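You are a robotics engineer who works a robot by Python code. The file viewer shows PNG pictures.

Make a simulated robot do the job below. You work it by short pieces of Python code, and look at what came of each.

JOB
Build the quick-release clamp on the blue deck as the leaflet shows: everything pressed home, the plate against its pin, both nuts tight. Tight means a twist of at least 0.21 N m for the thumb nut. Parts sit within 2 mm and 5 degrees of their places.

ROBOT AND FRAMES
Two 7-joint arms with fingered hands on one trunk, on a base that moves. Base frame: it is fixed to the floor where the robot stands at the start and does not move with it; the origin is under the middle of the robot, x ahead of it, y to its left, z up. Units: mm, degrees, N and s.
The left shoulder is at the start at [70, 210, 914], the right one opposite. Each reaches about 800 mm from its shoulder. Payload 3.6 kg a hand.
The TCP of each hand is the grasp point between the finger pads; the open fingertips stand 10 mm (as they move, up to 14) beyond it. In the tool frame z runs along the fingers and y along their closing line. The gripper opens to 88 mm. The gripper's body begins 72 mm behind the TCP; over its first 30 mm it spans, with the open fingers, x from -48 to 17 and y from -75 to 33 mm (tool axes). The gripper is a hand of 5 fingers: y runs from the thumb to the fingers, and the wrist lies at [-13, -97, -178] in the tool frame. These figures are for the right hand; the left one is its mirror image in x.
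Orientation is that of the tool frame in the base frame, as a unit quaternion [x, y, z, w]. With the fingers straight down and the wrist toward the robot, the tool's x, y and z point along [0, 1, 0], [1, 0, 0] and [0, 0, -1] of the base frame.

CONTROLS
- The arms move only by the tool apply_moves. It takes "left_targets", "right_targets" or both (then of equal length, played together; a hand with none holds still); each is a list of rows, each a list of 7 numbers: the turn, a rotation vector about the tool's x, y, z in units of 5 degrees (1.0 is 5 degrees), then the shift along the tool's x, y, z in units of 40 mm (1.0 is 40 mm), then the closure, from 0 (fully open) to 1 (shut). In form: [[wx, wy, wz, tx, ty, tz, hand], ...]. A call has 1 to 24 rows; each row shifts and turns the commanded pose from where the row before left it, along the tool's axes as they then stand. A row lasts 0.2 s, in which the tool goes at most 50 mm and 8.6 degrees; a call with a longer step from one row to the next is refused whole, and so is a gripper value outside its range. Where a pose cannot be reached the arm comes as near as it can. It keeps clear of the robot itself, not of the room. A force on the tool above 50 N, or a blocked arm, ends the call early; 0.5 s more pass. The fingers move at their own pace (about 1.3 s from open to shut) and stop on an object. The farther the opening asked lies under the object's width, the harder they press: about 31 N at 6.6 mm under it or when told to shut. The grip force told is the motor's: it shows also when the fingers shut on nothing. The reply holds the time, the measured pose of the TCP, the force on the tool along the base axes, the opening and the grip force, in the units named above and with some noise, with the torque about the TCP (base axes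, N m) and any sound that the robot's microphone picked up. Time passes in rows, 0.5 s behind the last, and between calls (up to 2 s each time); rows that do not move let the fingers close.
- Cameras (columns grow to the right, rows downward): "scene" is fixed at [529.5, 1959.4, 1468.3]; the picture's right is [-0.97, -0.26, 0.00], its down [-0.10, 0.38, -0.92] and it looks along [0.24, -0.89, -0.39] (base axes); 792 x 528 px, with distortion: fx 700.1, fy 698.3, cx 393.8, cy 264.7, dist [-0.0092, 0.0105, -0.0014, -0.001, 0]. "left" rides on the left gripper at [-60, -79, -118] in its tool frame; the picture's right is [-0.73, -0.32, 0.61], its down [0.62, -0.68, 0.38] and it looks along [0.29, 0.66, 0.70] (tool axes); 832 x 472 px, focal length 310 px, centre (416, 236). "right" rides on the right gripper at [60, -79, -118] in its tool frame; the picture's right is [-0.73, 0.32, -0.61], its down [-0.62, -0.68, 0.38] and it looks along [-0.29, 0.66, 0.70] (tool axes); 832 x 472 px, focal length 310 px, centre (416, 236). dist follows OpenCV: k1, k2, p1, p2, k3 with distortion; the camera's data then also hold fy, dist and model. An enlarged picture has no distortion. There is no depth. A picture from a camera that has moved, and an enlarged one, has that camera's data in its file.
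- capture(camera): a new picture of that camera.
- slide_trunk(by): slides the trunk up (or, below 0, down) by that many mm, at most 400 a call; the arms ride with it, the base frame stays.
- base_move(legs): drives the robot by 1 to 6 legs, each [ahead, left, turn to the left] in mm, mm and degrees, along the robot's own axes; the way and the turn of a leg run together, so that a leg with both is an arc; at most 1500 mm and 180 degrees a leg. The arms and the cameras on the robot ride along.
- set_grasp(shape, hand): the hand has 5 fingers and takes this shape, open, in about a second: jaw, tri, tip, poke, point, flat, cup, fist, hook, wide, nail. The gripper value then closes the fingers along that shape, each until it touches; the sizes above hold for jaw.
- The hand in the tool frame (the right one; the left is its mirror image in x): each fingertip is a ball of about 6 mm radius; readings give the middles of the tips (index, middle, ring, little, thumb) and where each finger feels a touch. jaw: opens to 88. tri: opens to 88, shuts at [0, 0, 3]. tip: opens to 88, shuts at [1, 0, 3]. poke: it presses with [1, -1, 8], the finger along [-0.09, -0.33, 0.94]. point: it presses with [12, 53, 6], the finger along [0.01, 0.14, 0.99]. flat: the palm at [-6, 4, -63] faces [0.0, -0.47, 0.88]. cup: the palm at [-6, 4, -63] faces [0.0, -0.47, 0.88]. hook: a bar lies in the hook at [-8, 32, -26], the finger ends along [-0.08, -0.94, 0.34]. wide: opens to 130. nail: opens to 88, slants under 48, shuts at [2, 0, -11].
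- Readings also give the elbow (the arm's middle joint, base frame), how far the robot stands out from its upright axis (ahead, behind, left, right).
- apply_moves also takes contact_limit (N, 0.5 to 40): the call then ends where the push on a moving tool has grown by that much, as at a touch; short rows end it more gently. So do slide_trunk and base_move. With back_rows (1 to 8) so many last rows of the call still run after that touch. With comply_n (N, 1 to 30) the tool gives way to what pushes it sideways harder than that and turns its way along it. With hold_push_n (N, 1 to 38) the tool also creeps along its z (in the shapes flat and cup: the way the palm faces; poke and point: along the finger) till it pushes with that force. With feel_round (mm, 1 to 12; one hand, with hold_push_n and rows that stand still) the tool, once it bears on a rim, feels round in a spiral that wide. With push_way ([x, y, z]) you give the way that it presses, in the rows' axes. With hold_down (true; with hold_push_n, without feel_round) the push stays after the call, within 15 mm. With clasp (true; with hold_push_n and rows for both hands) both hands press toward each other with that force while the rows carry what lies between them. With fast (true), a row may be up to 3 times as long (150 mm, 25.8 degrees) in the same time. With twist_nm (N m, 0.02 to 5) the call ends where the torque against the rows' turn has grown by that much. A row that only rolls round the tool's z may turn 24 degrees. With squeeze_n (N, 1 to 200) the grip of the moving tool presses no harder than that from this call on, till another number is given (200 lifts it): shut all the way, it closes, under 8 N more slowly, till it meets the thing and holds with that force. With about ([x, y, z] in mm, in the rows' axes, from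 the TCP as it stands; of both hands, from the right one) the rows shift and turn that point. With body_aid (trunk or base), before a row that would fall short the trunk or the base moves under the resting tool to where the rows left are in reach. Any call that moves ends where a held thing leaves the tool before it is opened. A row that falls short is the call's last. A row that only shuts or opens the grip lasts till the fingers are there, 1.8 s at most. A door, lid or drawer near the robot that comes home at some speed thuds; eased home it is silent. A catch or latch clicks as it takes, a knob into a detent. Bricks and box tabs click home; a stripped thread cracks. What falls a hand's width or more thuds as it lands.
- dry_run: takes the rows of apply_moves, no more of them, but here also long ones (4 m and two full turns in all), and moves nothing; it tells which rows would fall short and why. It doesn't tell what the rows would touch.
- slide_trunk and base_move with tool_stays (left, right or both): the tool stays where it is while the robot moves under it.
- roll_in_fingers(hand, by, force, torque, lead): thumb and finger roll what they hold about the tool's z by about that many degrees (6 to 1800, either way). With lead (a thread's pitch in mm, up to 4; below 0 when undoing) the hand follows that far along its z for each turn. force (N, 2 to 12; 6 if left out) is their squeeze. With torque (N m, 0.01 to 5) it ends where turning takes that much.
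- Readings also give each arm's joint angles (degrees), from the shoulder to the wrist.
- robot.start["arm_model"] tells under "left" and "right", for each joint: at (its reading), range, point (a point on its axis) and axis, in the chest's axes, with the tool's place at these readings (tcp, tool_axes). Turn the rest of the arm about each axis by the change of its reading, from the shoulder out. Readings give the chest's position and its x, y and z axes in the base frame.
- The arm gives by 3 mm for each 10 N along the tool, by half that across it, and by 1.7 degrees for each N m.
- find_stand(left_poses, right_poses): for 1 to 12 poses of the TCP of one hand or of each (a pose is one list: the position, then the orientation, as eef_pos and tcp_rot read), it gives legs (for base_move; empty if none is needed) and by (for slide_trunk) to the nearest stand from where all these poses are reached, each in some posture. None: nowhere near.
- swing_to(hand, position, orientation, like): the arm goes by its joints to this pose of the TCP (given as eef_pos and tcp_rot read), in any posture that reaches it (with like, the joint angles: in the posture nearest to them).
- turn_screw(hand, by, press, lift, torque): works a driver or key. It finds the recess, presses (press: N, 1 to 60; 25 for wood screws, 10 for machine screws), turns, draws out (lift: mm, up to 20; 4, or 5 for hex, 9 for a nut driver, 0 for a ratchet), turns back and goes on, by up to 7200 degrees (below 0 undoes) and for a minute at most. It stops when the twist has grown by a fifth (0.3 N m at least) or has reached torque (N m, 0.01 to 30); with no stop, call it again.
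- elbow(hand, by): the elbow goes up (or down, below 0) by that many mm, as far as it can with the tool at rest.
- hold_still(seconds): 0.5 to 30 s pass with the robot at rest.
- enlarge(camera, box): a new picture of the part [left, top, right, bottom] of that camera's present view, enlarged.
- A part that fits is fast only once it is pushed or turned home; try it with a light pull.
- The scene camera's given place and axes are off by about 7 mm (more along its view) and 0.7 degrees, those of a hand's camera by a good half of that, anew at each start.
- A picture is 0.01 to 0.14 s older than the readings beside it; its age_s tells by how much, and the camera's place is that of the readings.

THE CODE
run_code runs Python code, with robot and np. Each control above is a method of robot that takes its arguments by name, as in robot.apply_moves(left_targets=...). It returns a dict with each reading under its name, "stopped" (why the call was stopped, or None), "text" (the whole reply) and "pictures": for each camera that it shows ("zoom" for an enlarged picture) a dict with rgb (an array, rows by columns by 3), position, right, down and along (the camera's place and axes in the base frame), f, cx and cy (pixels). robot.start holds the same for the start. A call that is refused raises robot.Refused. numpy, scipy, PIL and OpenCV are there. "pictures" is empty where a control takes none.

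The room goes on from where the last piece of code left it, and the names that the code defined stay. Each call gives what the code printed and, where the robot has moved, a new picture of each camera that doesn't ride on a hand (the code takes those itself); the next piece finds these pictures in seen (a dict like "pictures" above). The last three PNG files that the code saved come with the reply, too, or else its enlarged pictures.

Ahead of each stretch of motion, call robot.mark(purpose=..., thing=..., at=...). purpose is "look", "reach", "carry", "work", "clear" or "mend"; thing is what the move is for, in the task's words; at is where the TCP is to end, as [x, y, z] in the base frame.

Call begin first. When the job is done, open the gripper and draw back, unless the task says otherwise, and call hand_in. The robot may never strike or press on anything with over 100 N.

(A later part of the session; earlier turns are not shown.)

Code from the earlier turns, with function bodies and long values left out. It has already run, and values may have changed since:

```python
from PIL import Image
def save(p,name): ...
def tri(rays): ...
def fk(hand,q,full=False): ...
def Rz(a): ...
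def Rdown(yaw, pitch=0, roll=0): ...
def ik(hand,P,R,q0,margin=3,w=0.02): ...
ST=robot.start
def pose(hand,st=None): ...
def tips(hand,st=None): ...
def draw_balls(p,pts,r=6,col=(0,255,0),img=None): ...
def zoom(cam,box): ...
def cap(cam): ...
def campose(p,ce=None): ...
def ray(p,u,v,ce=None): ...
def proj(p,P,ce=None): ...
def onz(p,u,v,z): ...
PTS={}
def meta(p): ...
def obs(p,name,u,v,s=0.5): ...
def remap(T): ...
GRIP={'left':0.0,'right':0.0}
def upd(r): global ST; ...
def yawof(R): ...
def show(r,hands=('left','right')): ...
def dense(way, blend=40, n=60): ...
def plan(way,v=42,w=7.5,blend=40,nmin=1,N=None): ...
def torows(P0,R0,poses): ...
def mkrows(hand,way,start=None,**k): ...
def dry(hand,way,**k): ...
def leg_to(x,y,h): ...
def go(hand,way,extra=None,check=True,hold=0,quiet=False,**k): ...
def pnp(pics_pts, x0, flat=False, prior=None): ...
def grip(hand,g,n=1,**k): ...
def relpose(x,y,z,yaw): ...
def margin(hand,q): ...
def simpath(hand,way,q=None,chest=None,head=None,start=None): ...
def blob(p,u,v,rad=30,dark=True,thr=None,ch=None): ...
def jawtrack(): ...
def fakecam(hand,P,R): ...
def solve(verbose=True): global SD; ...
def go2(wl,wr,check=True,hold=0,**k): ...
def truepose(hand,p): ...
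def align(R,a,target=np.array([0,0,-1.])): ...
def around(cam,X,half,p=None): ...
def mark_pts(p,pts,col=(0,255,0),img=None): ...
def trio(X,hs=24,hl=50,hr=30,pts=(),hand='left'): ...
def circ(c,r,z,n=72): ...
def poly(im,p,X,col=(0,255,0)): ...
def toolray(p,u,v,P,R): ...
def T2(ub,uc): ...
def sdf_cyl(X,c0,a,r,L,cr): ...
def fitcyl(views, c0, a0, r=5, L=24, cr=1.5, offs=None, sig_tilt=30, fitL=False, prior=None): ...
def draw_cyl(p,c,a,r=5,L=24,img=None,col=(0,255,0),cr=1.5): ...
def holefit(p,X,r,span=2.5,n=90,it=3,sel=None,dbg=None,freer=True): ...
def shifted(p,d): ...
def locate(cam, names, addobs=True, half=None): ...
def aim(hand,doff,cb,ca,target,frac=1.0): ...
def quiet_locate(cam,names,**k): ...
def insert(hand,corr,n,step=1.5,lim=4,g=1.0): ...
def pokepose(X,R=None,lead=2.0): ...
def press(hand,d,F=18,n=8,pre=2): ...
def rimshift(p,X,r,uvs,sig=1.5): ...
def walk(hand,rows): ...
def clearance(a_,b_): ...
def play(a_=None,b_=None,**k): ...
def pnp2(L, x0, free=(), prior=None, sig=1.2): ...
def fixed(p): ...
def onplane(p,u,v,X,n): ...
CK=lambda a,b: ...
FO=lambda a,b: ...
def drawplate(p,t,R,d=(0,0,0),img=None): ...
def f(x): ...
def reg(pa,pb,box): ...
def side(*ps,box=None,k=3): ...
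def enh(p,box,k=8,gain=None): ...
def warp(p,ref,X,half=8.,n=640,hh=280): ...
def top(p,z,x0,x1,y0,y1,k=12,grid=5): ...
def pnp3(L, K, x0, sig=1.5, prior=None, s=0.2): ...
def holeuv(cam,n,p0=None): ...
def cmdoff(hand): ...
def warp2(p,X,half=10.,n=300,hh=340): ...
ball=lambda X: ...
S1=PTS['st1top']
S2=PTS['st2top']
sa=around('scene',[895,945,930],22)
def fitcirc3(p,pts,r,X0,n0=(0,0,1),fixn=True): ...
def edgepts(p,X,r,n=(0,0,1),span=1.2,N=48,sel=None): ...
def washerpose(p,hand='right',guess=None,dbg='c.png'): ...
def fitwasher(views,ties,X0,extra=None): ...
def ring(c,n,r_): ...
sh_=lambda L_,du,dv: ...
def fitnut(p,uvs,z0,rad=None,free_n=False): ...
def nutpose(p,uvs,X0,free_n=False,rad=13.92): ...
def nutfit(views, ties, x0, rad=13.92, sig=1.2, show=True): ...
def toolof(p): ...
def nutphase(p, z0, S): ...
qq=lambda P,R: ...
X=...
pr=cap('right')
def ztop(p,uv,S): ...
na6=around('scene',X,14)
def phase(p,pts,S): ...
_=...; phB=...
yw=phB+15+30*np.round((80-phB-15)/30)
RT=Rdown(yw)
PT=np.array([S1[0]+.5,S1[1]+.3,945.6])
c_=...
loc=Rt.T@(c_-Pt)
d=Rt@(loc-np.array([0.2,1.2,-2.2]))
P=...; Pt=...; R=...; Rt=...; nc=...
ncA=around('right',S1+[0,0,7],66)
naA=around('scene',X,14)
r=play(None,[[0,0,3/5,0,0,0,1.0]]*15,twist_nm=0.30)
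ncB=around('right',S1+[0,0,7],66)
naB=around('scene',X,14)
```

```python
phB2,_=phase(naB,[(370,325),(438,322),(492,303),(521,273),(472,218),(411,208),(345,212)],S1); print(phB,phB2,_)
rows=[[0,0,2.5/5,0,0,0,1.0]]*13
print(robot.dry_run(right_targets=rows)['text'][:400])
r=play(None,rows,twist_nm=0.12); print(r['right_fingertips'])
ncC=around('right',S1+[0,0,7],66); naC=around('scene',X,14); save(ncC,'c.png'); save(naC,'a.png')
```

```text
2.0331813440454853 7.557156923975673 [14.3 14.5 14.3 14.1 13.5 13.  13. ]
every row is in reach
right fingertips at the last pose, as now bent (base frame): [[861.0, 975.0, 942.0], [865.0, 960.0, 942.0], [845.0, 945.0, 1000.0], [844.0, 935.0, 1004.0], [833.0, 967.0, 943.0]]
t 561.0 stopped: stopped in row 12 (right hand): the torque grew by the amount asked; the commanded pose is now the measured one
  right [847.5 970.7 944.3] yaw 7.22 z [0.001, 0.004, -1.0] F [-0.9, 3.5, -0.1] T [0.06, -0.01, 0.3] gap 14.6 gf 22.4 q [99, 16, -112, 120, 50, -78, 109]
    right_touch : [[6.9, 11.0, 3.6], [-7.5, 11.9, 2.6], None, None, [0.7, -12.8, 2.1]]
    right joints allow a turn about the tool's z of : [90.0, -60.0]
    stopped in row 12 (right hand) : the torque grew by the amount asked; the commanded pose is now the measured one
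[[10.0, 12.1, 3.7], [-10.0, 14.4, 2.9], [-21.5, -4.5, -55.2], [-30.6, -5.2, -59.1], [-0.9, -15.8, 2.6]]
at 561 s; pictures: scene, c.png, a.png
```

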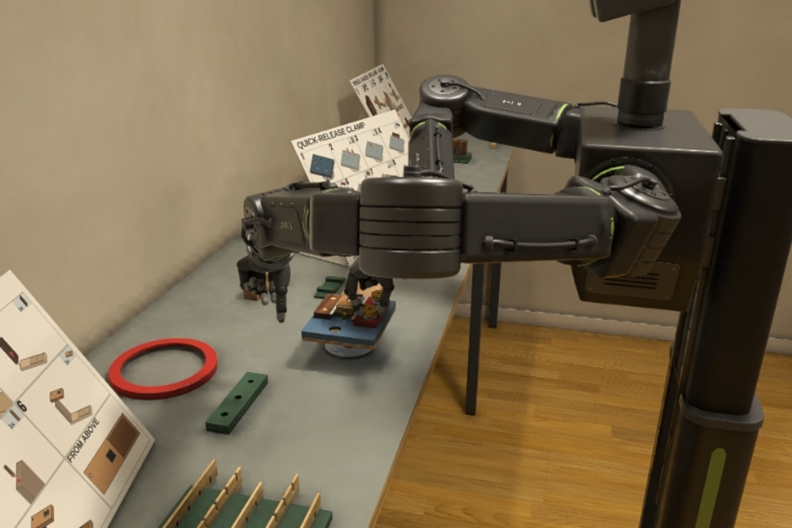

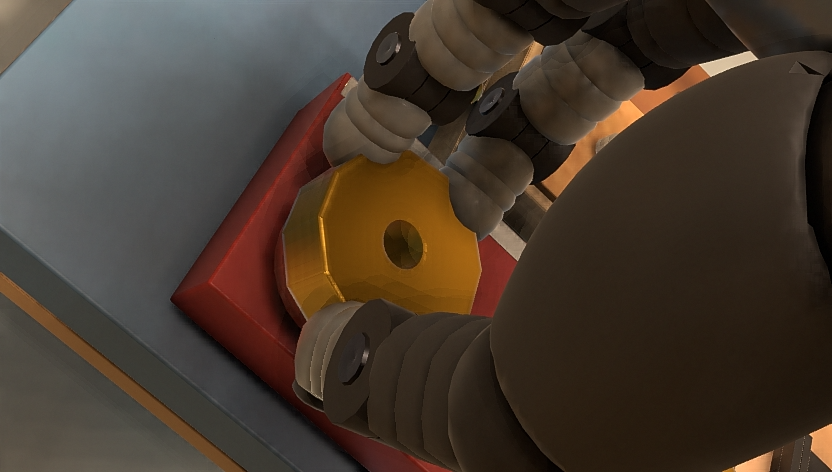

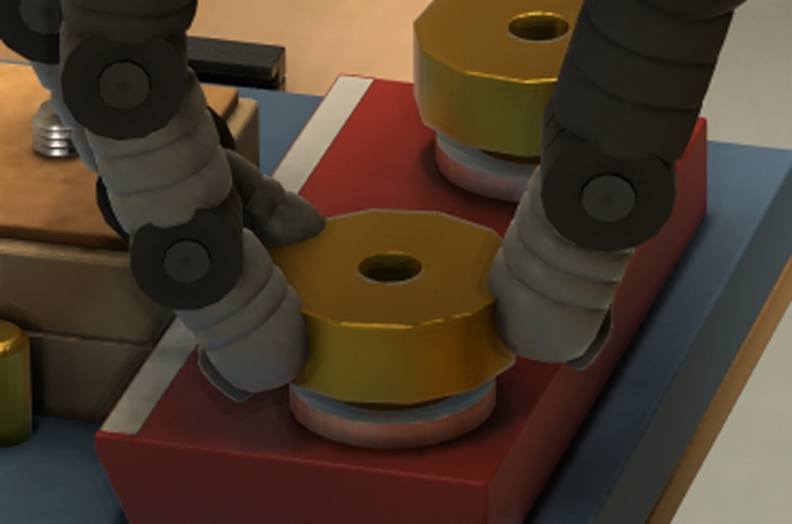

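```python
phB3,_=phase(naC,[(342,323),(410,327),(471,313),(501,234),(443,211),(376,209)],S1); print(phB3,_)
r=grip('right',0.66)
P,R=pose('right'); RT=Rdown(86.3)
PT=np.array([S2[0]+.9,S2[1]-.6,945.8])
robot.mark(purpose='reach',thing='first thumb nut',at=PT.round(1).tolist())
r=go('right',[(P+[0,0,17],R,0.66),(PT+[0,25,22],Rdown(55),0.58),(PT+[0,0,14],RT,0.56)],v=12,w=8,blend=[7,12]); print(r['right_fingertips'])
nc=around('right',S2+[0,0,7],66); save(nc,'c.png')
naD=around('scene',X,14); save(naD,'a.png')
sp=around('scene',[895,945,930],22); save(sp,'b.png'); print('plate shift',(reg(sa,sp,(380,130,430,185))*.148).round(2),'pin',(reg(sa,sp,(320,300,390,340))*.148).round(2),'fence',(reg(sa,sp,(170,300,220,340))*.148).round(2),'jaw',(reg(sa,sp,(425,370,480,410))*.148).round(2))
```

```text
23.479245173165932 [14.5 14.8 14.4 13.4 13.3 12.8]
t 562.6 stopped: None
  right [848.9 968.2 944.6] yaw 6.65 z [0.003, 0.003, -1.0] F [-0.1, 0.1, -0.5] T [0.01, 0.02, 0.0] gap 31.0 gf 0.0 q [98, 16, -112, 120, 50, -78, 109]
    left_mean force : [-0.01, 0.15, -0.07]
    right_mean force : [-0.04, 0.56, -0.28]
    right joints allow a turn about the tool's z of : [90.0, -60.0]
  tips [[6.6, 21.3, 3.1], [-6.6, 21.0, 3.3], [-19.9, -5.0, -49.3], [-31.6, -7.6, -53.9], [0.1, -22.4, 1.8]]
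t 565.8 stopped: None
  right [849.1 907.8 960.6] yaw 86.56 z [0.002, 0.002, -1.0] F [0.1, 0.8, -0.7] T [0.03, -0.01, -0.02] gap 38.4 gf 0.0 q [106, 38, -120, 113, 111, -32, -25]
    right joints allow a turn about the tool's z of : [10.0, -100.0]
[[9.1, 24.6, 3.4], [-6.9, 25.1, 4.2], [-20.3, -6.9, -46.8], [-31.2, -7.3, -52.1], [-0.5, -26.3, 2.4]]
plate shift [-0.6  0. ] pin [-0.  0.] fence [-0. -0.] jaw [-0.5  0. ]
at 566 s; pictures: scene, c.png, a.png, b.png
```

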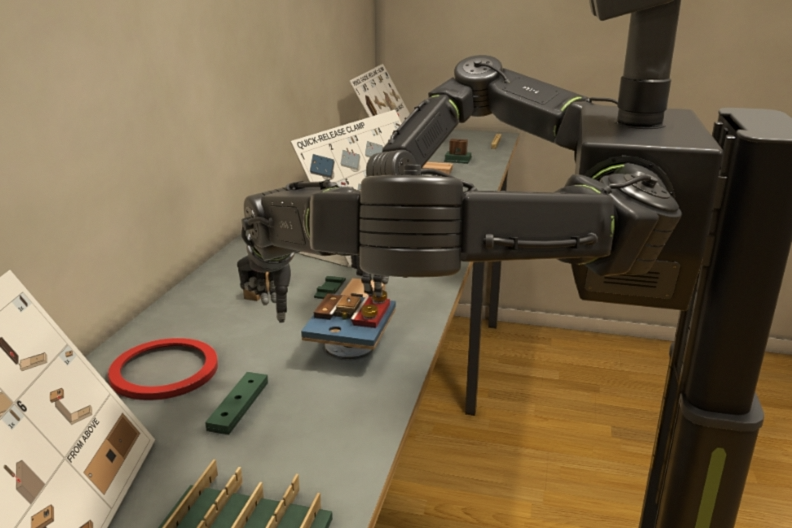

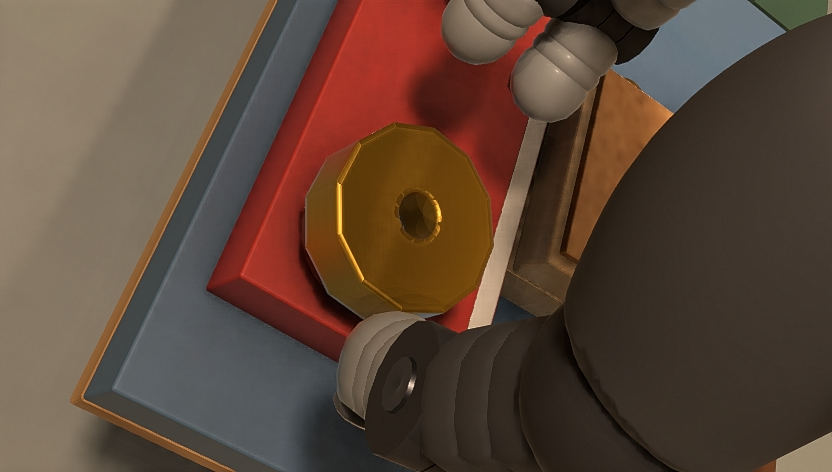

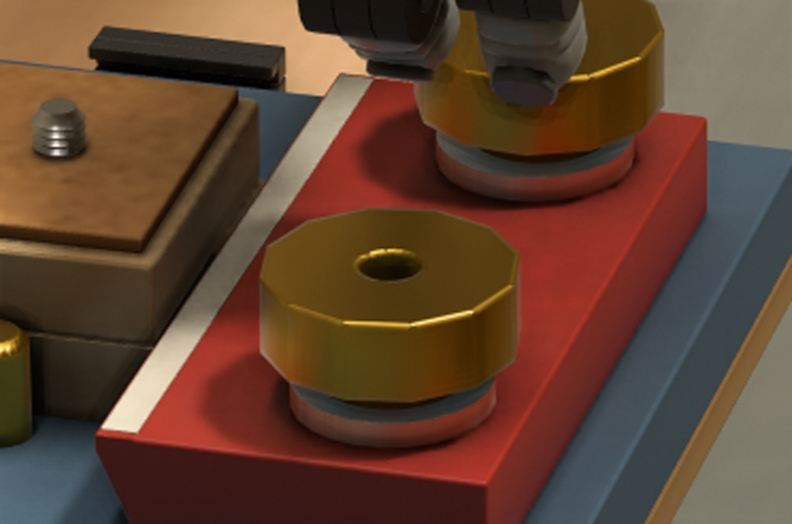

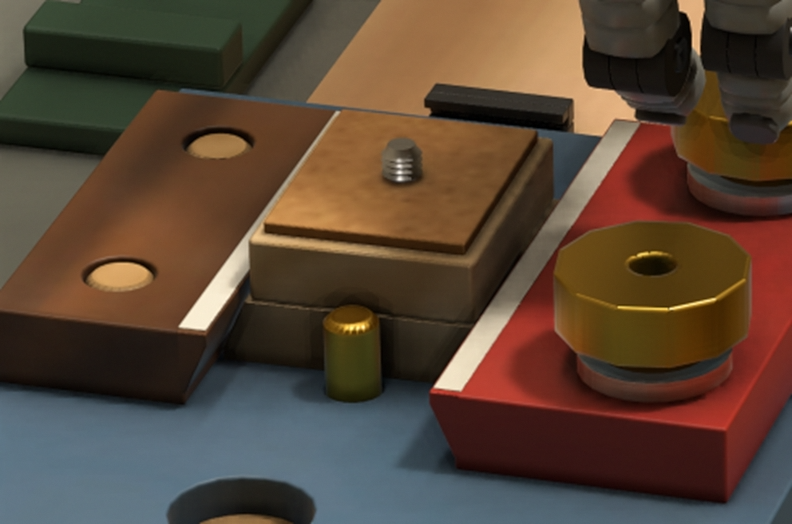

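```python
c_,n_,ph,SH=nutfit([(nc,[(418,215,'c'),(395,123,0),(358,140,0),(338,181,0),(339,234,0),(362,282,0),(403,311,0),(446,312,0),(479,287,0),(494,246,0),(490,198,0),(468,155,0),(433,127,0),(306,194,-9),(306,246,-9),(328,292,-9)])],[],[*S2[:2],946.8,0,0],sig=.001,show=False)
Pt,Rt=toolof(nc); loc=Rt.T@(c_-Pt); print('tool',loc.round(2),'yaw',yawof(Rt)); phA=ph
d=Rt@(loc-np.array([0.0,1.2,-2.0])); print(d)
if np.linalg.norm(d[:2])<4 and -18<d[2]<-11:
    P,R=pose('right')
    r=go('right',[(P+[d[0],d[1],d[2]*.5],R,0.57),(P+d,R,0.6)],v=6,blend=3,check=False,contact_limit=5)
    if not r['stopped']:
        robot.mark(purpose='work',thing='tighten the first thumb nut',at=pose('right')[0].round(1).tolist())
        r=play(None,[[0]*6+[1.0]]*3,squeeze_n=24)
        X2=S2+[0,0,7]; ncA=around('right',X2,66); naA=around('scene',X2,14); save(ncA,'c.png'); save(naA,'a.png'); print(r['right_fingertips'])
```

```text
top [848.69, 910.77, 946.93] phase 10.5 tilt [-0.7, 0.4] sd [0.28, 0.3, 0.58, 0.27, 0.59, 0.54] {'right': [0.0, 0.0, -0.0]} cost 7.7
tool [-1.8  0.8 13. ] yaw 86.71543177257482
[  1.8  -0.5 -15. ]
t 567.0 stopped: None
  right [851.2 907.2 945.4] yaw 86.45 z [0.002, 0.002, -1.0] F [0.3, -0.5, -0.2] T [-0.04, -0.01, 0.02] gap 35.2 gf 0.1 q [104, 38, -120, 112, 109, -30, -26]
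    right joints allow a turn about the tool's z of : [10.0, -100.0]
t 569.0 stopped: None
  right [851.3 907.7 945.2] yaw 86.56 z [0.002, 0.002, -1.0] F [0.9, 0.7, -0.3] T [0.01, 0.03, 0.03] gap 17.4 gf 19.2 q [104, 38, -120, 112, 109, -30, -26]
    left_mean force : [0.06, -0.05, 0.18]
    right_mean force : [0.37, 1.03, 0.11]
    right_touch : [[6.5, 12.4, 3.0], [-6.2, 10.8, 2.8], None, None, [0.9, -12.7, 2.5]]
    right joints allow a turn about the tool's z of : [10.0, -100.0]
[[8.5, 14.8, 2.7], [-8.0, 14.8, 3.1], [-21.7, -4.9, -53.6], [-29.9, -5.3, -59.6], [-0.9, -16.3, 2.2]]
at 569 s; pictures: scene, c.png, a.png
```

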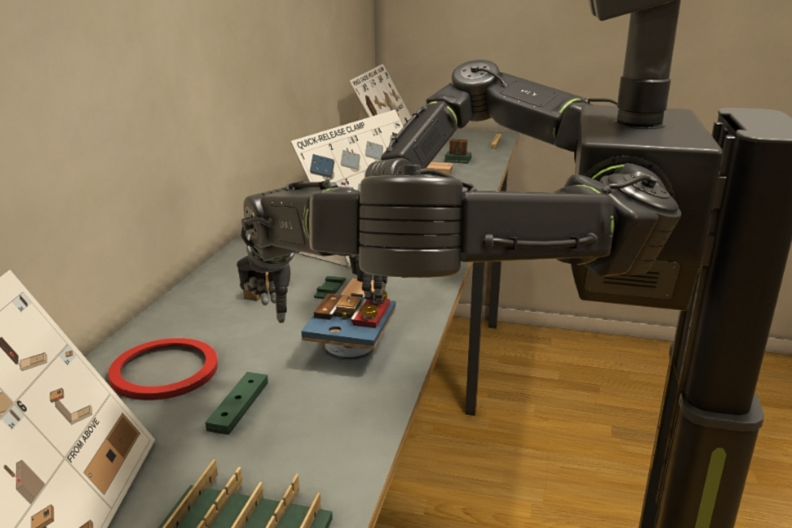

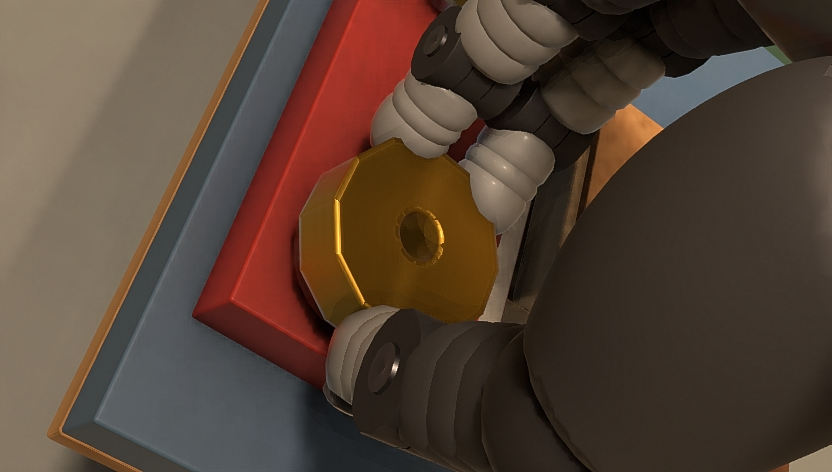

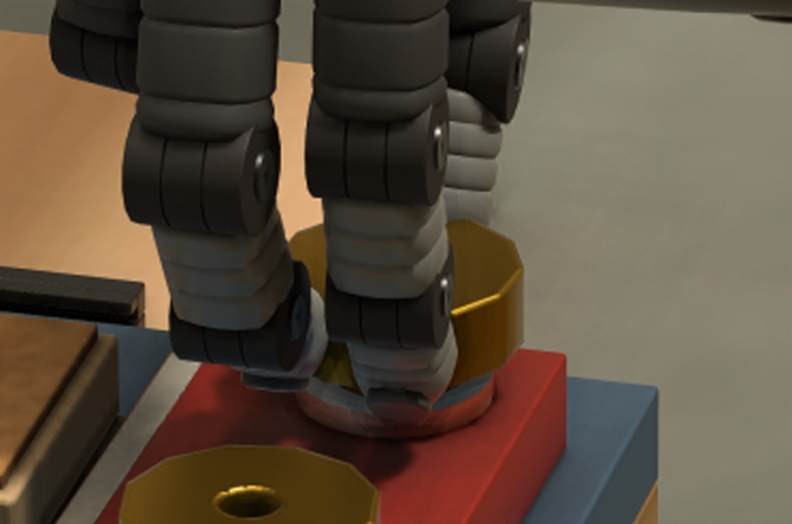

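```python
r=play(None,[[0,0,3/5,0,0,0,1.0]]*18,twist_nm=0.31); print(r['right_fingertips'])
ncB=around('right',X2,66); naB=around('scene',X2,14); save(ncB,'c.png'); save(naB,'a.png')
```

```text
t 575.3 stopped: None
  right [854.7 901.1 946. ] yaw 32.51 z [0.003, 0.005, -1.0] F [6.9, -11.4, 0.5] T [0.09, -0.06, 0.05] gap 14.1 gf 24.3 q [98, 38, -114, 127, 45, -56, 77]
    right_touch : [[7.6, 13.4, 3.6], [-3.9, 4.8, 0.0], None, None, [0.2, -10.6, 1.6]]
    right joints allow a turn about the tool's z of : [140.0, -30.0]
[[8.6, 14.3, 2.2], [-7.4, 6.7, -0.1], [-21.6, -4.1, -55.2], [-30.5, -4.3, -58.3], [-3.6, -12.8, 1.2]]
at 575 s; pictures: scene, c.png, a.png
```

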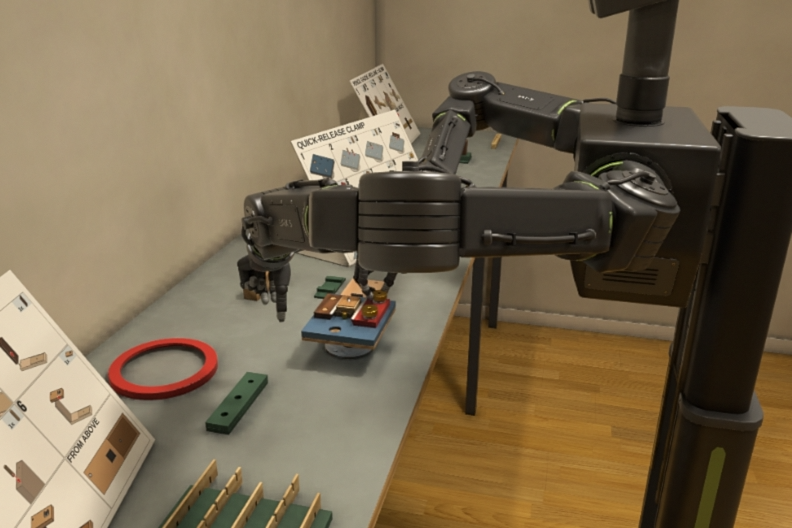

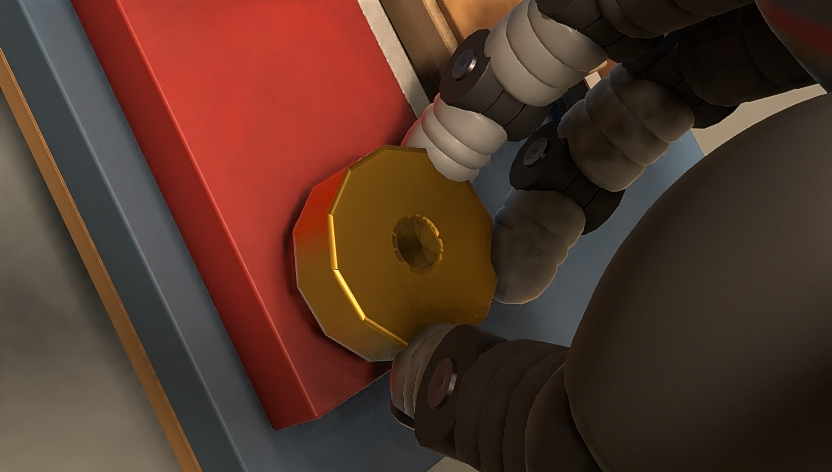

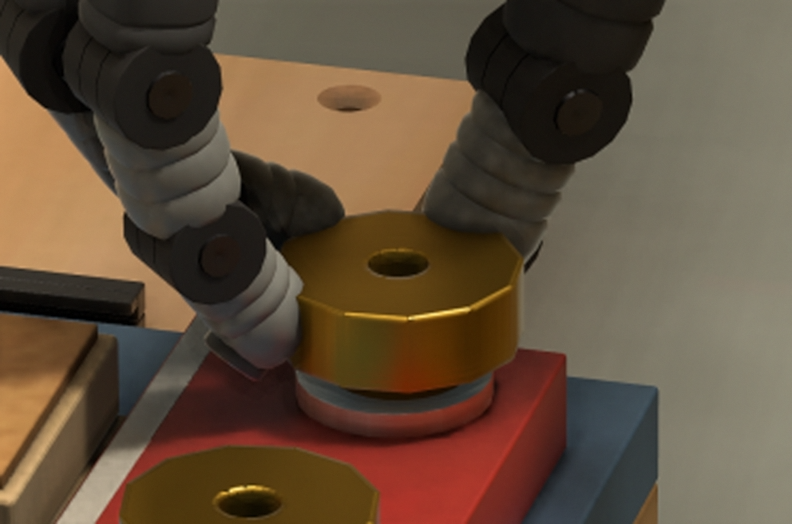

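```python
robot.mark(purpose='mend',thing='first thumb nut',at=[851,907.5,945.3])
r=play(None,[[0]*6+[0.63]]*3)
ncC=around('right',X2,66); naC=around('scene',X2,14); save(ncC,'c.png'); Image.fromarray(draw_balls(naC,tips('right')[[0,1,4]])).save('a.png'); print(r['right_fingertips'])
```

```text
t 578.1 stopped: None
  right [853.4 903.3 945.4] yaw 32.61 z [0.002, -0.001, -1.0] F [0.4, 0.1, 0.1] T [-0.01, -0.02, -0.04] gap 33.6 gf 0.0 q [98, 38, -114, 127, 45, -56, 76]
    left_mean force : [0.15, 0.15, 0.0]
    right_mean force : [2.83, -4.47, 0.33]
    right joints allow a turn about the tool's z of : [140.0, -30.0]
[[7.5, 22.6, 2.8], [-7.2, 22.4, 3.1], [-21.4, -5.0, -47.2], [-29.4, -7.8, -51.2], [0.5, -23.0, 2.1]]
at 578 s; pictures: scene, c.png, a.png
```

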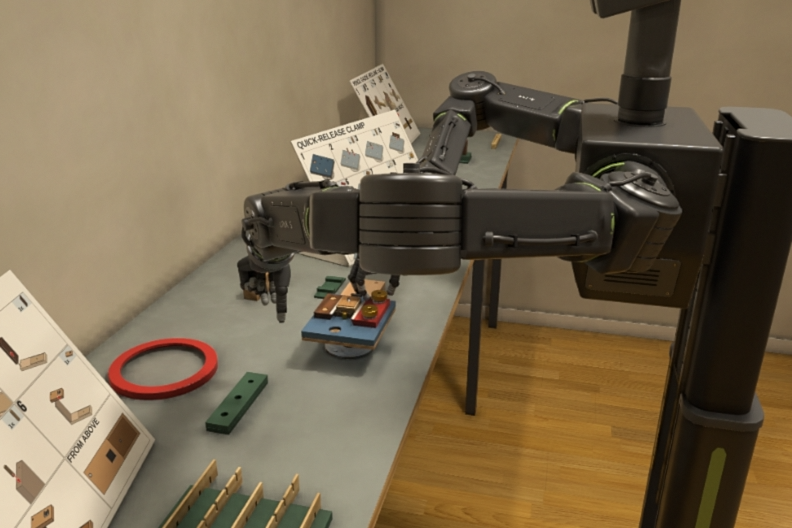

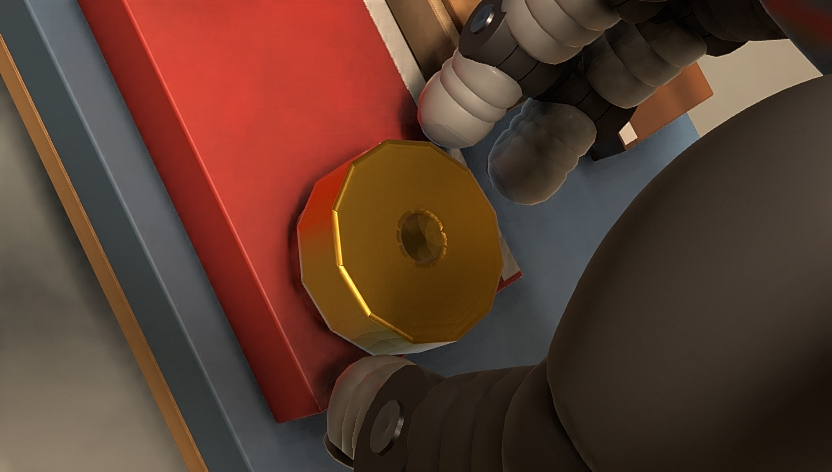

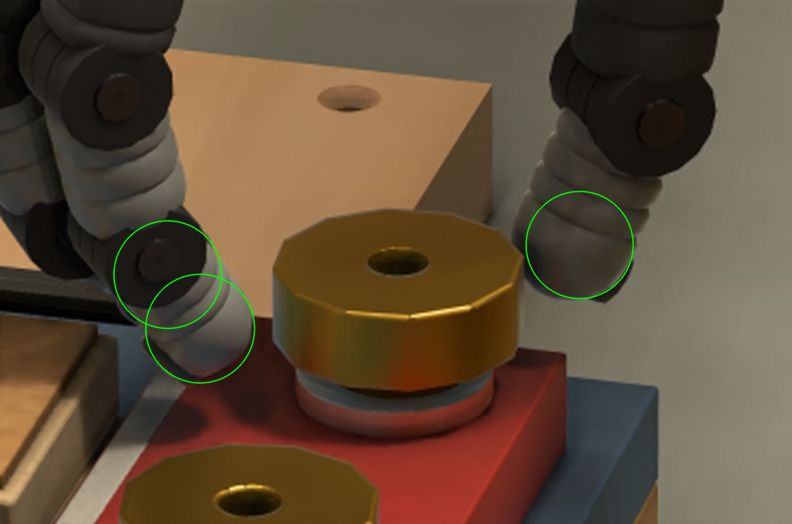

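```python
c_,n_,ph,SH=nutfit([(ncC,[(422,238,'c'),(387,139,0),(351,163,0),(334,211,0),(339,266,0),(370,316,0),(414,342,0),(459,342,0),(491,314,0),(504,268,0),(497,216,0),(471,168,0),(431,142,0),(298,223,-9),(302,280,-9),(329,328,-9),(372,355,-9)])],[],[*S2[:2],946.8,0,0],sig=.001,show=False)
Pt,Rt=toolof(ncC); loc=Rt.T@(c_-Pt); print('tool',loc.round(2),'yaw',yawof(Rt),'phase',phA,ph)
d=Rt@(loc-np.array([0.0,1.2,-2.2])); print(d)
P,R=pose('right'); dy=((ph+15-yawof(Rt)+15)%30)-15; print(dy)
if np.linalg.norm(d)<8:
    r=go('right',[(P+d,Rz(dy)@R,0.63)],v=3,w=4,check=False,contact_limit=5)
    ncD=around('right',X2,66); save(ncD,'c.png')
    Pt,Rt=toolof(ncD); x=nutfit([(ncD,[(422,238,'c')])],[],[*S2[:2],946.8,0,0],sig=.001,show=False) if False else None
    naD=around('scene',X2,14); Image.fromarray(draw_balls(naD,tips('right')[[0,1,4]])).save('a.png')
```

```text
top [849.24, 907.23, 948.05] phase 21.4 tilt [0.7, 0.7] sd [0.38, 0.06, 0.51, 0.35, 0.64, 0.61] {'right': [0.0, 0.0, 0.0]} cost 17.8
tool [ 5.1 -0.7 -2.3] yaw 32.70203793474171 phase 10.479461887786865 21.43364678242355
[-4.4  3.3  0.1]
3.7316088476818408
t 579.3 stopped: None
  right [846.9 910.  945.4] yaw 36.00 z [0.0, 0.0, -1.0] F [-0.4, 0.4, -1.0] T [-0.02, 0.01, -0.02] gap 33.2 gf 0.1 q [98, 37, -114, 127, 46, -54, 74]
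    right joints allow a turn about the tool's z of : [140.0, -30.0]
at 579 s; pictures: scene, c.png, a.png
```

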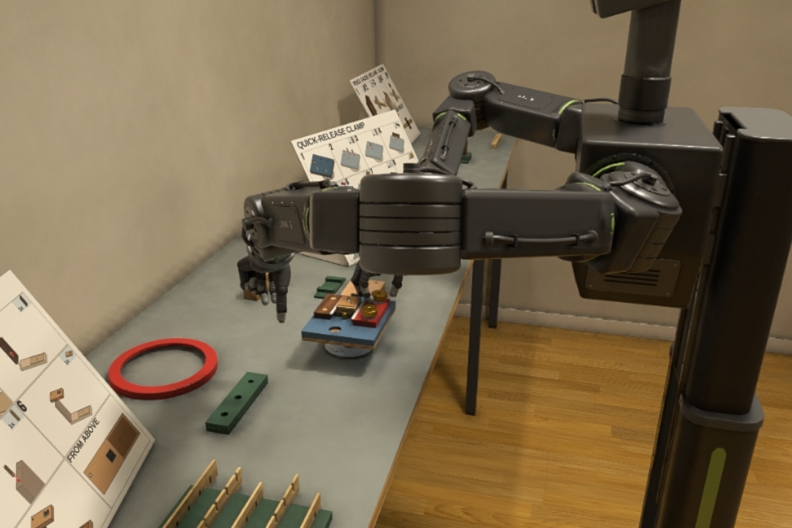

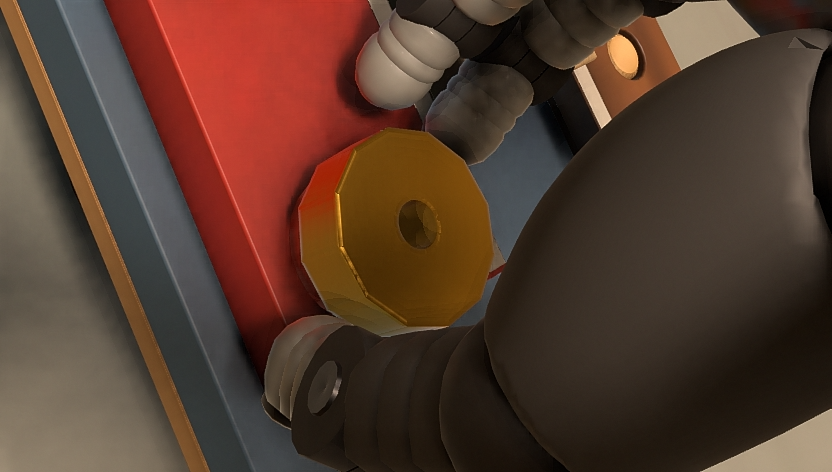

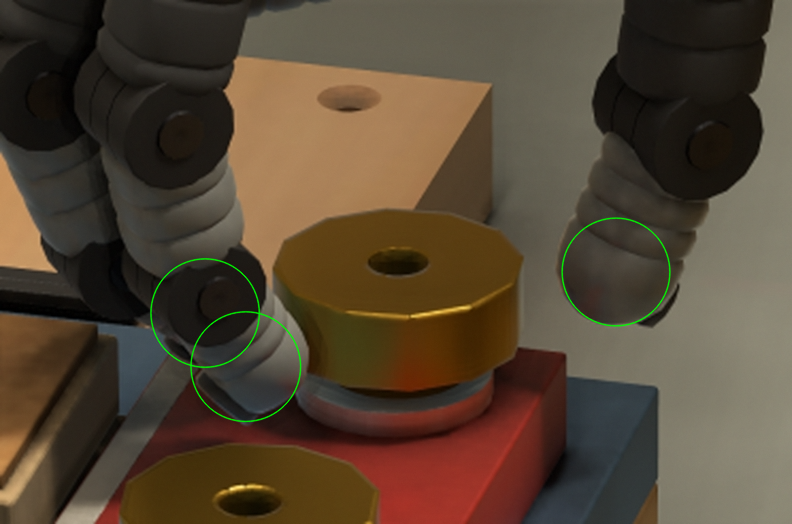

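```python
c_,n_,ph,SH=nutfit([(ncD,[(419,223,'c'),(387,127,0),(353,149,0),(336,194,0),(339,247,0),(367,296,0),(408,325,0),(450,326,0),(481,301,0),(493,254,0),(487,203,0),(463,159,0),(425,131,0),(300,208,-9),(302,261,-9),(328,309,-9)])],[],[*S2[:2],946.8,0,0],sig=.001,show=False)
Pt,Rt=toolof(ncD); loc=Rt.T@(c_-Pt); print('tool',loc.round(2),'yaw',yawof(Rt),'phase',ph)
e=(loc-np.array([0.0,1.2,-2.2])); print(e)
# depth along the view ray is weak: take the height as known
ray_t=Rt.T@(c_-np.array(ncD['position'])); ray_t/=ray_t[2]; e=e-ray_t*e[2]*0.7; print(e)
if np.linalg.norm(e)<6:
    r=play(None,[[0,0,0,*(e*.6/40),0.63],[0,0,0,*(e*.3/40),0.63],[0]*6+[0.64]])
    ncE=around('right',X2,66); save(ncE,'c.png')
    naD=around('scene',X2,14); Image.fromarray(draw_balls(naD,tips('right')[[0,1,4]])).save('a.png')
```

```text
top [851.77, 909.12, 945.37] phase 22.4 tilt [-0.0, 0.6] sd [0.44, 0.06, 0.54, 0.3, 0.54, 0.54] {'right': [0.0, -0.0, 0.0]} cost 10.4
tool [-5.   2.4 -1.1] yaw 36.201821983366855 phase 22.40017265205643
[-5.1  1.2  1.1]
[-4.6  0.7  0.3]
t 580.6 stopped: None
  right [849.1 907.8 945.1] yaw 36.00 z [0.0, 0.0, -1.0] F [-0.3, 0.4, -0.5] T [-0.01, -0.01, 0.01] gap 32.0 gf 0.0 q [98, 38, -114, 127, 46, -54, 73]
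    right joints allow a turn about the tool's z of : [140.0, -30.0]
at 581 s; pictures: scene, c.png, a.png
```

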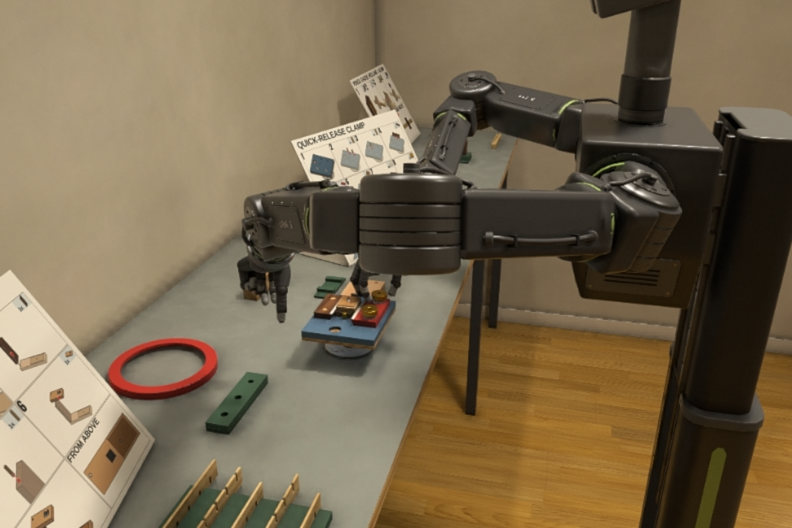

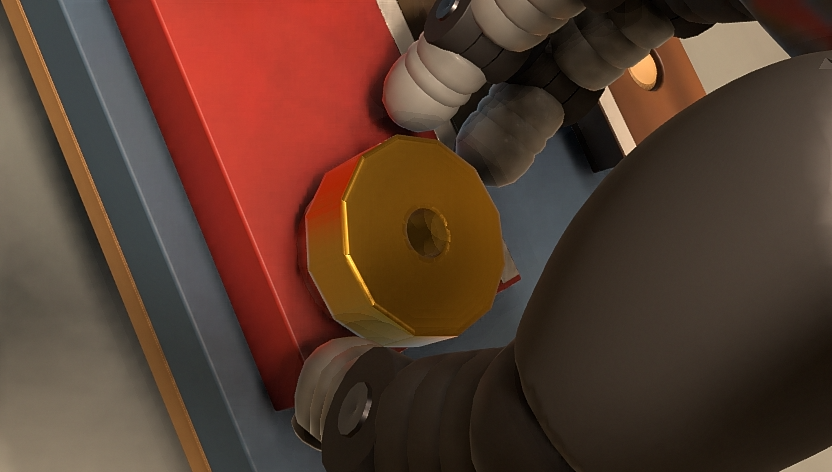

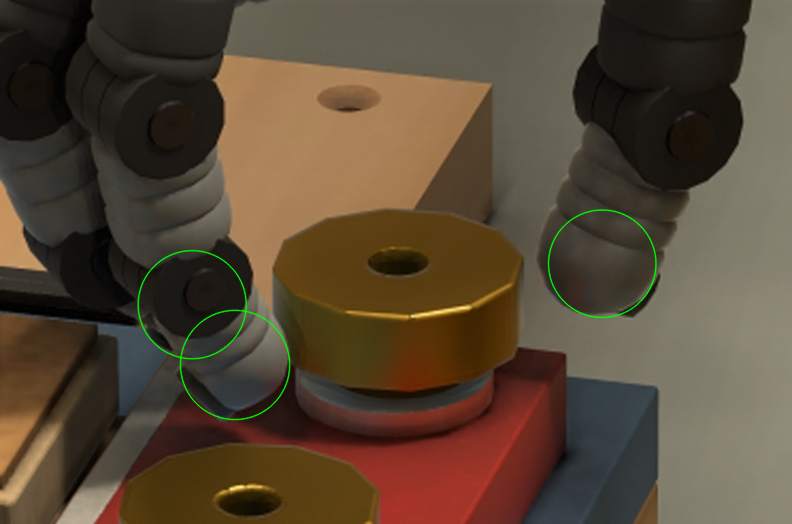

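```python
c_,n_,ph,SH=nutfit([(ncE,[(427,231,'c'),(395,134,0),(359,156,0),(342,202,0),(345,256,0),(373,305,0),(416,335,0),(458,336,0),(490,309,0),(503,263,0),(497,211,0),(472,166,0),(435,139,0),(306,215,-9),(308,269,-9),(335,317,-9)])],[],[*S2[:2],946.8,0,0],sig=.001,show=False)
Pt,Rt=toolof(ncE); loc=Rt.T@(c_-Pt); e=(loc-np.array([0.0,1.2,-2.2])); e=e-ray_t*e[2]*0.7; print('tool',loc.round(2),e.round(2))
robot.mark(purpose='work',thing='tighten the first thumb nut',at=pose('right')[0].round(1).tolist())
e=np.clip(e,-2,2)
r=play(None,[[0,0,0,e[0]/40,e[1]/40,0,0.66],[0]*6+[1.0],[0]*6+[1.0]],squeeze_n=24); print(r['right_fingertips'])
r=play(None,[[0,0,4/5,0,0,0,1.0]]*7,twist_nm=0.29); print(r['right_fingertips'])
ncB=around('right',X2,66); naB=around('scene',X2,14); save(ncB,'c.png'); save(naB,'a.png')
```

```text
top [850.82, 907.62, 947.09] phase 22.8 tilt [0.7, 0.7] sd [0.46, 0.05, 0.57, 0.3, 0.57, 0.56] {'right': [-0.0, 0.0, 0.0]} cost 11.6
tool [-0.8  1.6 -1.6] [-0.6  0.1  0.2]
t 582.1 stopped: None
  right [850.3 905.4 944.7] yaw 36.00 z [0.003, 0.001, -1.0] F [0.8, -0.2, 0.4] T [-0.02, -0.03, 0.0] gap 20.2 gf 18.0 q [98, 38, -114, 127, 46, -54, 73]
    left_mean force : [0.45, -0.2, 0.1]
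    right_mean force : [0.47, 0.02, 0.19]
    right_touch : [[7.7, 12.8, 3.4], [-4.8, 11.7, 4.6], None, None, [0.7, -11.1, 1.4]]
    right joints allow a turn about the tool's z of : [140.0, -30.0]
[[6.9, 15.6, 2.7], [-6.8, 15.4, 3.1], [-20.3, -5.2, -49.8], [-29.5, -7.3, -54.4], [-0.3, -16.1, 1.7]]
t 584.4 stopped: stopped in row 7 (right hand): the torque grew by the amount asked; the commanded pose is now the measured one
  right [850.6 906.9 945.9] yaw 9.41 z [-0.0, 0.006, -1.0] F [-0.8, 0.8, 0.0] T [-0.02, -0.01, 0.32] gap 15.9 gf 23.9 q [98, 30, -113, 128, 45, -74, 102]
    right_touch : [[5.8, 11.8, 2.8], [-5.9, 11.3, 2.8], None, None, [-3.7, -12.9, 2.1]]
    right joints allow a turn about the tool's z of : [120.0, -60.0]
    stopped in row 7 (right hand) : the torque grew by the amount asked; the commanded pose is now the measured one
[[8.6, 14.3, 3.3], [-6.8, 15.4, 3.1], [-21.1, -3.3, -54.7], [-30.6, -5.0, -58.8], [-5.7, -15.8, 1.3]]
at 584 s; pictures: scene, c.png, a.png
```

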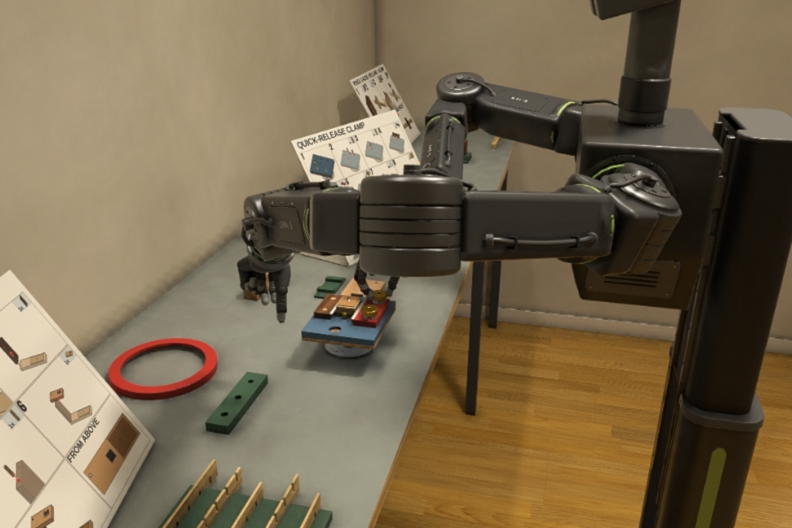

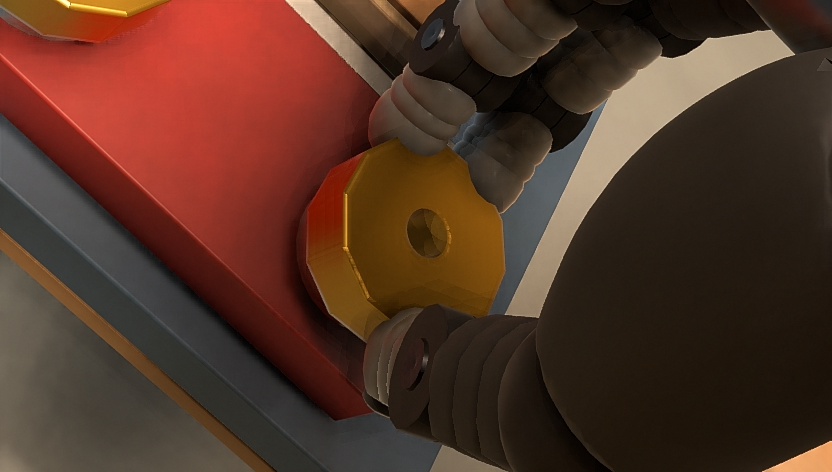

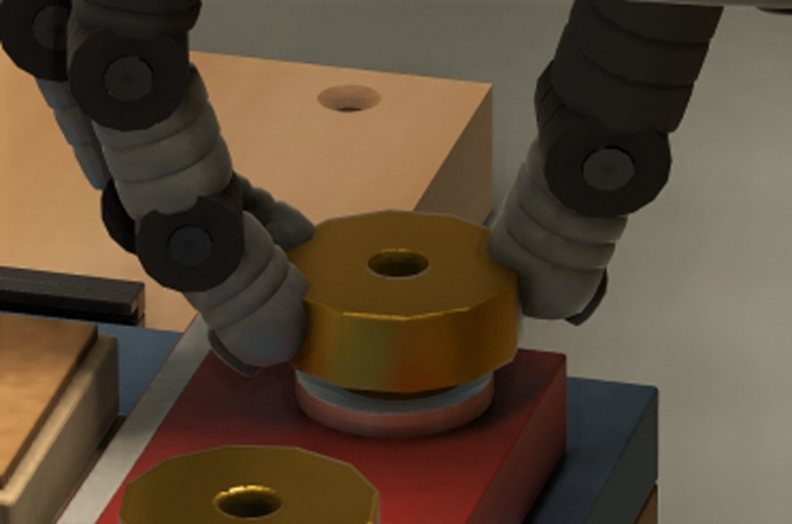

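```python
LV=PTS['level'].copy()
c=np.array(ST['chest position'])+[0,-450,0]
simpath('right',[((800,400,985),Rdown(8)),((830,130,965),Rdown(0)),(LV+[-5,5,45],Rdown(0)),(LV,Rdown(0))],chest=c)
robot.mark(purpose='reach',thing='bubble level',at=(LV-[0,0,1]).round(1).tolist())
r=grip('right',0.65)
P,R=pose('right')
r=go('right',[(P+[0,0,26],R,0.63),((805,800,985),Rdown(8),0.58)],v=22,blend=12)
leg=leg_to(408,480,1.8); print(leg)
r=upd(robot.base_move(legs=[leg])); show(r); print(r['robot x, y, heading'],r['stands out'])
pr=cap('right'); save(pr,'c.png')
save(around('scene',LV,30),'b.png')
sp=around('scene',[880,945,930],26); save(sp,'a.png')
```

```text
[800 400 985] yaw 8 [107, 40, -114, 141, 52, -77, 102] err 6.8 2.2 min margin 3
[830 130 965] yaw 0 [102, 98, -113, 133, 55, -55, 47] err 0.0 0.0 min margin 11
[937.7 -39.9 912.4] yaw 0 [92, 82, -112, 82, 93, -33, 1] err 0.0 0.0 min margin 35
[942.7 -44.9 867.4] yaw 0 [85, 78, -113, 75, 99, -26, -4] err 0.0 0.0 min margin 34
t 586.1 stopped: None
  right [850.3 907.1 945.7] yaw 8.76 z [-0.003, 0.005, -1.0] F [-0.6, 0.2, -0.2] T [0.06, -0.01, 0.02] gap 31.6 gf 0.1 q [98, 29, -113, 128, 45, -75, 103]
    left_mean force : [-0.13, -0.16, 0.17]
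    right_mean force : [-0.17, -0.08, -0.39]
    right joints allow a turn about the tool's z of : [120.0, -60.0]
  tips [[7.8, 22.4, 2.2], [-6.8, 21.6, 2.9], [-20.3, -6.9, -47.9], [-31.2, -7.6, -52.6], [-0.5, -21.6, 2.2]]
DRY: right hand would fall short: row 7, 8 (row 7: joint 4 at its end (1 is at the shoulder); short by 9.0 mm and 0.0 degrees; the last pose is in reach with the trunk moved by 50.0 mm; with body_aid the robot looks for a place from which the rows are in reach)
right fingertips at the last pose, as now bent (base frame): [[826.0, 812.0, 982.0], [828.0, 797.0, 982.0], [801.0, 779.0, 1032.0], [802.0, 769.0, 1036.0], [783.0, 798.0, 982.0]]
Traceback (most recent call last):
  File "code217", line 7, in <module>
    r=go('right',[(P+[0,0,26],R,0.63),((805,800,985),Rdown(8),0.58)],v=22,blend=12)
  File "code20", line 9, in go
    print('DRY:',d['text']); raise RuntimeError('not in reach')
                             ^^^^^^^^^^^^^^^^^^^^^^^^^^^^^^^^^^
RuntimeError: not in reach
at 586 s; pictures: scene
```

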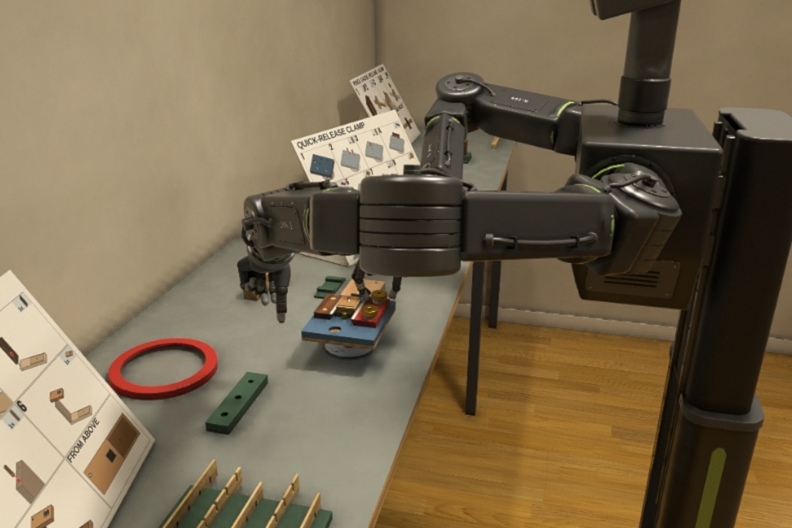

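```python
P,R=pose('right')
r=go('right',[(P+[0,0,26],R,0.63),((850,850,982),Rdown(10),0.58)],v=20,blend=12)
leg=leg_to(408,480,1.8); print(leg)
r=upd(robot.base_move(legs=[leg])); show(r); print(r['robot x, y, heading'],r['stands out'])
pr=cap('right'); save(pr,'c.png')
save(around('scene',LV,30),'b.png')
sp=around('scene',[880,945,930],26); save(sp,'a.png')
```

```text
t 587.9 stopped: None
  right [850.4 850.8 981.2] yaw 10.14 z [0.002, -0.001, -1.0] F [-0.6, -1.7, 0.5] T [0.06, -0.01, -0.02] gap 35.9 gf 0.1 q [110, 41, -119, 134, 50, -68, 97]
    right joints allow a turn about the tool's z of : [120.0, -50.0]
[-14.869048012399675, -450.85542184962685, 0.0]
t 591.1 stopped: None
  left [ 949.6  658.5 1001.5] yaw -50.12 z [0.006, -0.006, -1.0] F [-0.1, 0.3, 0.9] T [0.02, -0.03, 0.0] gap 48.0 gf 0.0 q [110, 50, -119, 102, 104, -37, -8]
  right [848.8 402.3 981.2] yaw 9.98 z [0.002, -0.001, -1.0] F [-0.4, 0.3, -0.4] T [0.04, 0.03, -0.04] gap 35.9 gf 0.1 q [110, 41, -119, 134, 50, -68, 97]
[410.2, 484.6, 1.6] [598.0, 267.0, 506.0, 465.0]
at 591 s; pictures: scene, c.png, b.png, a.png
```

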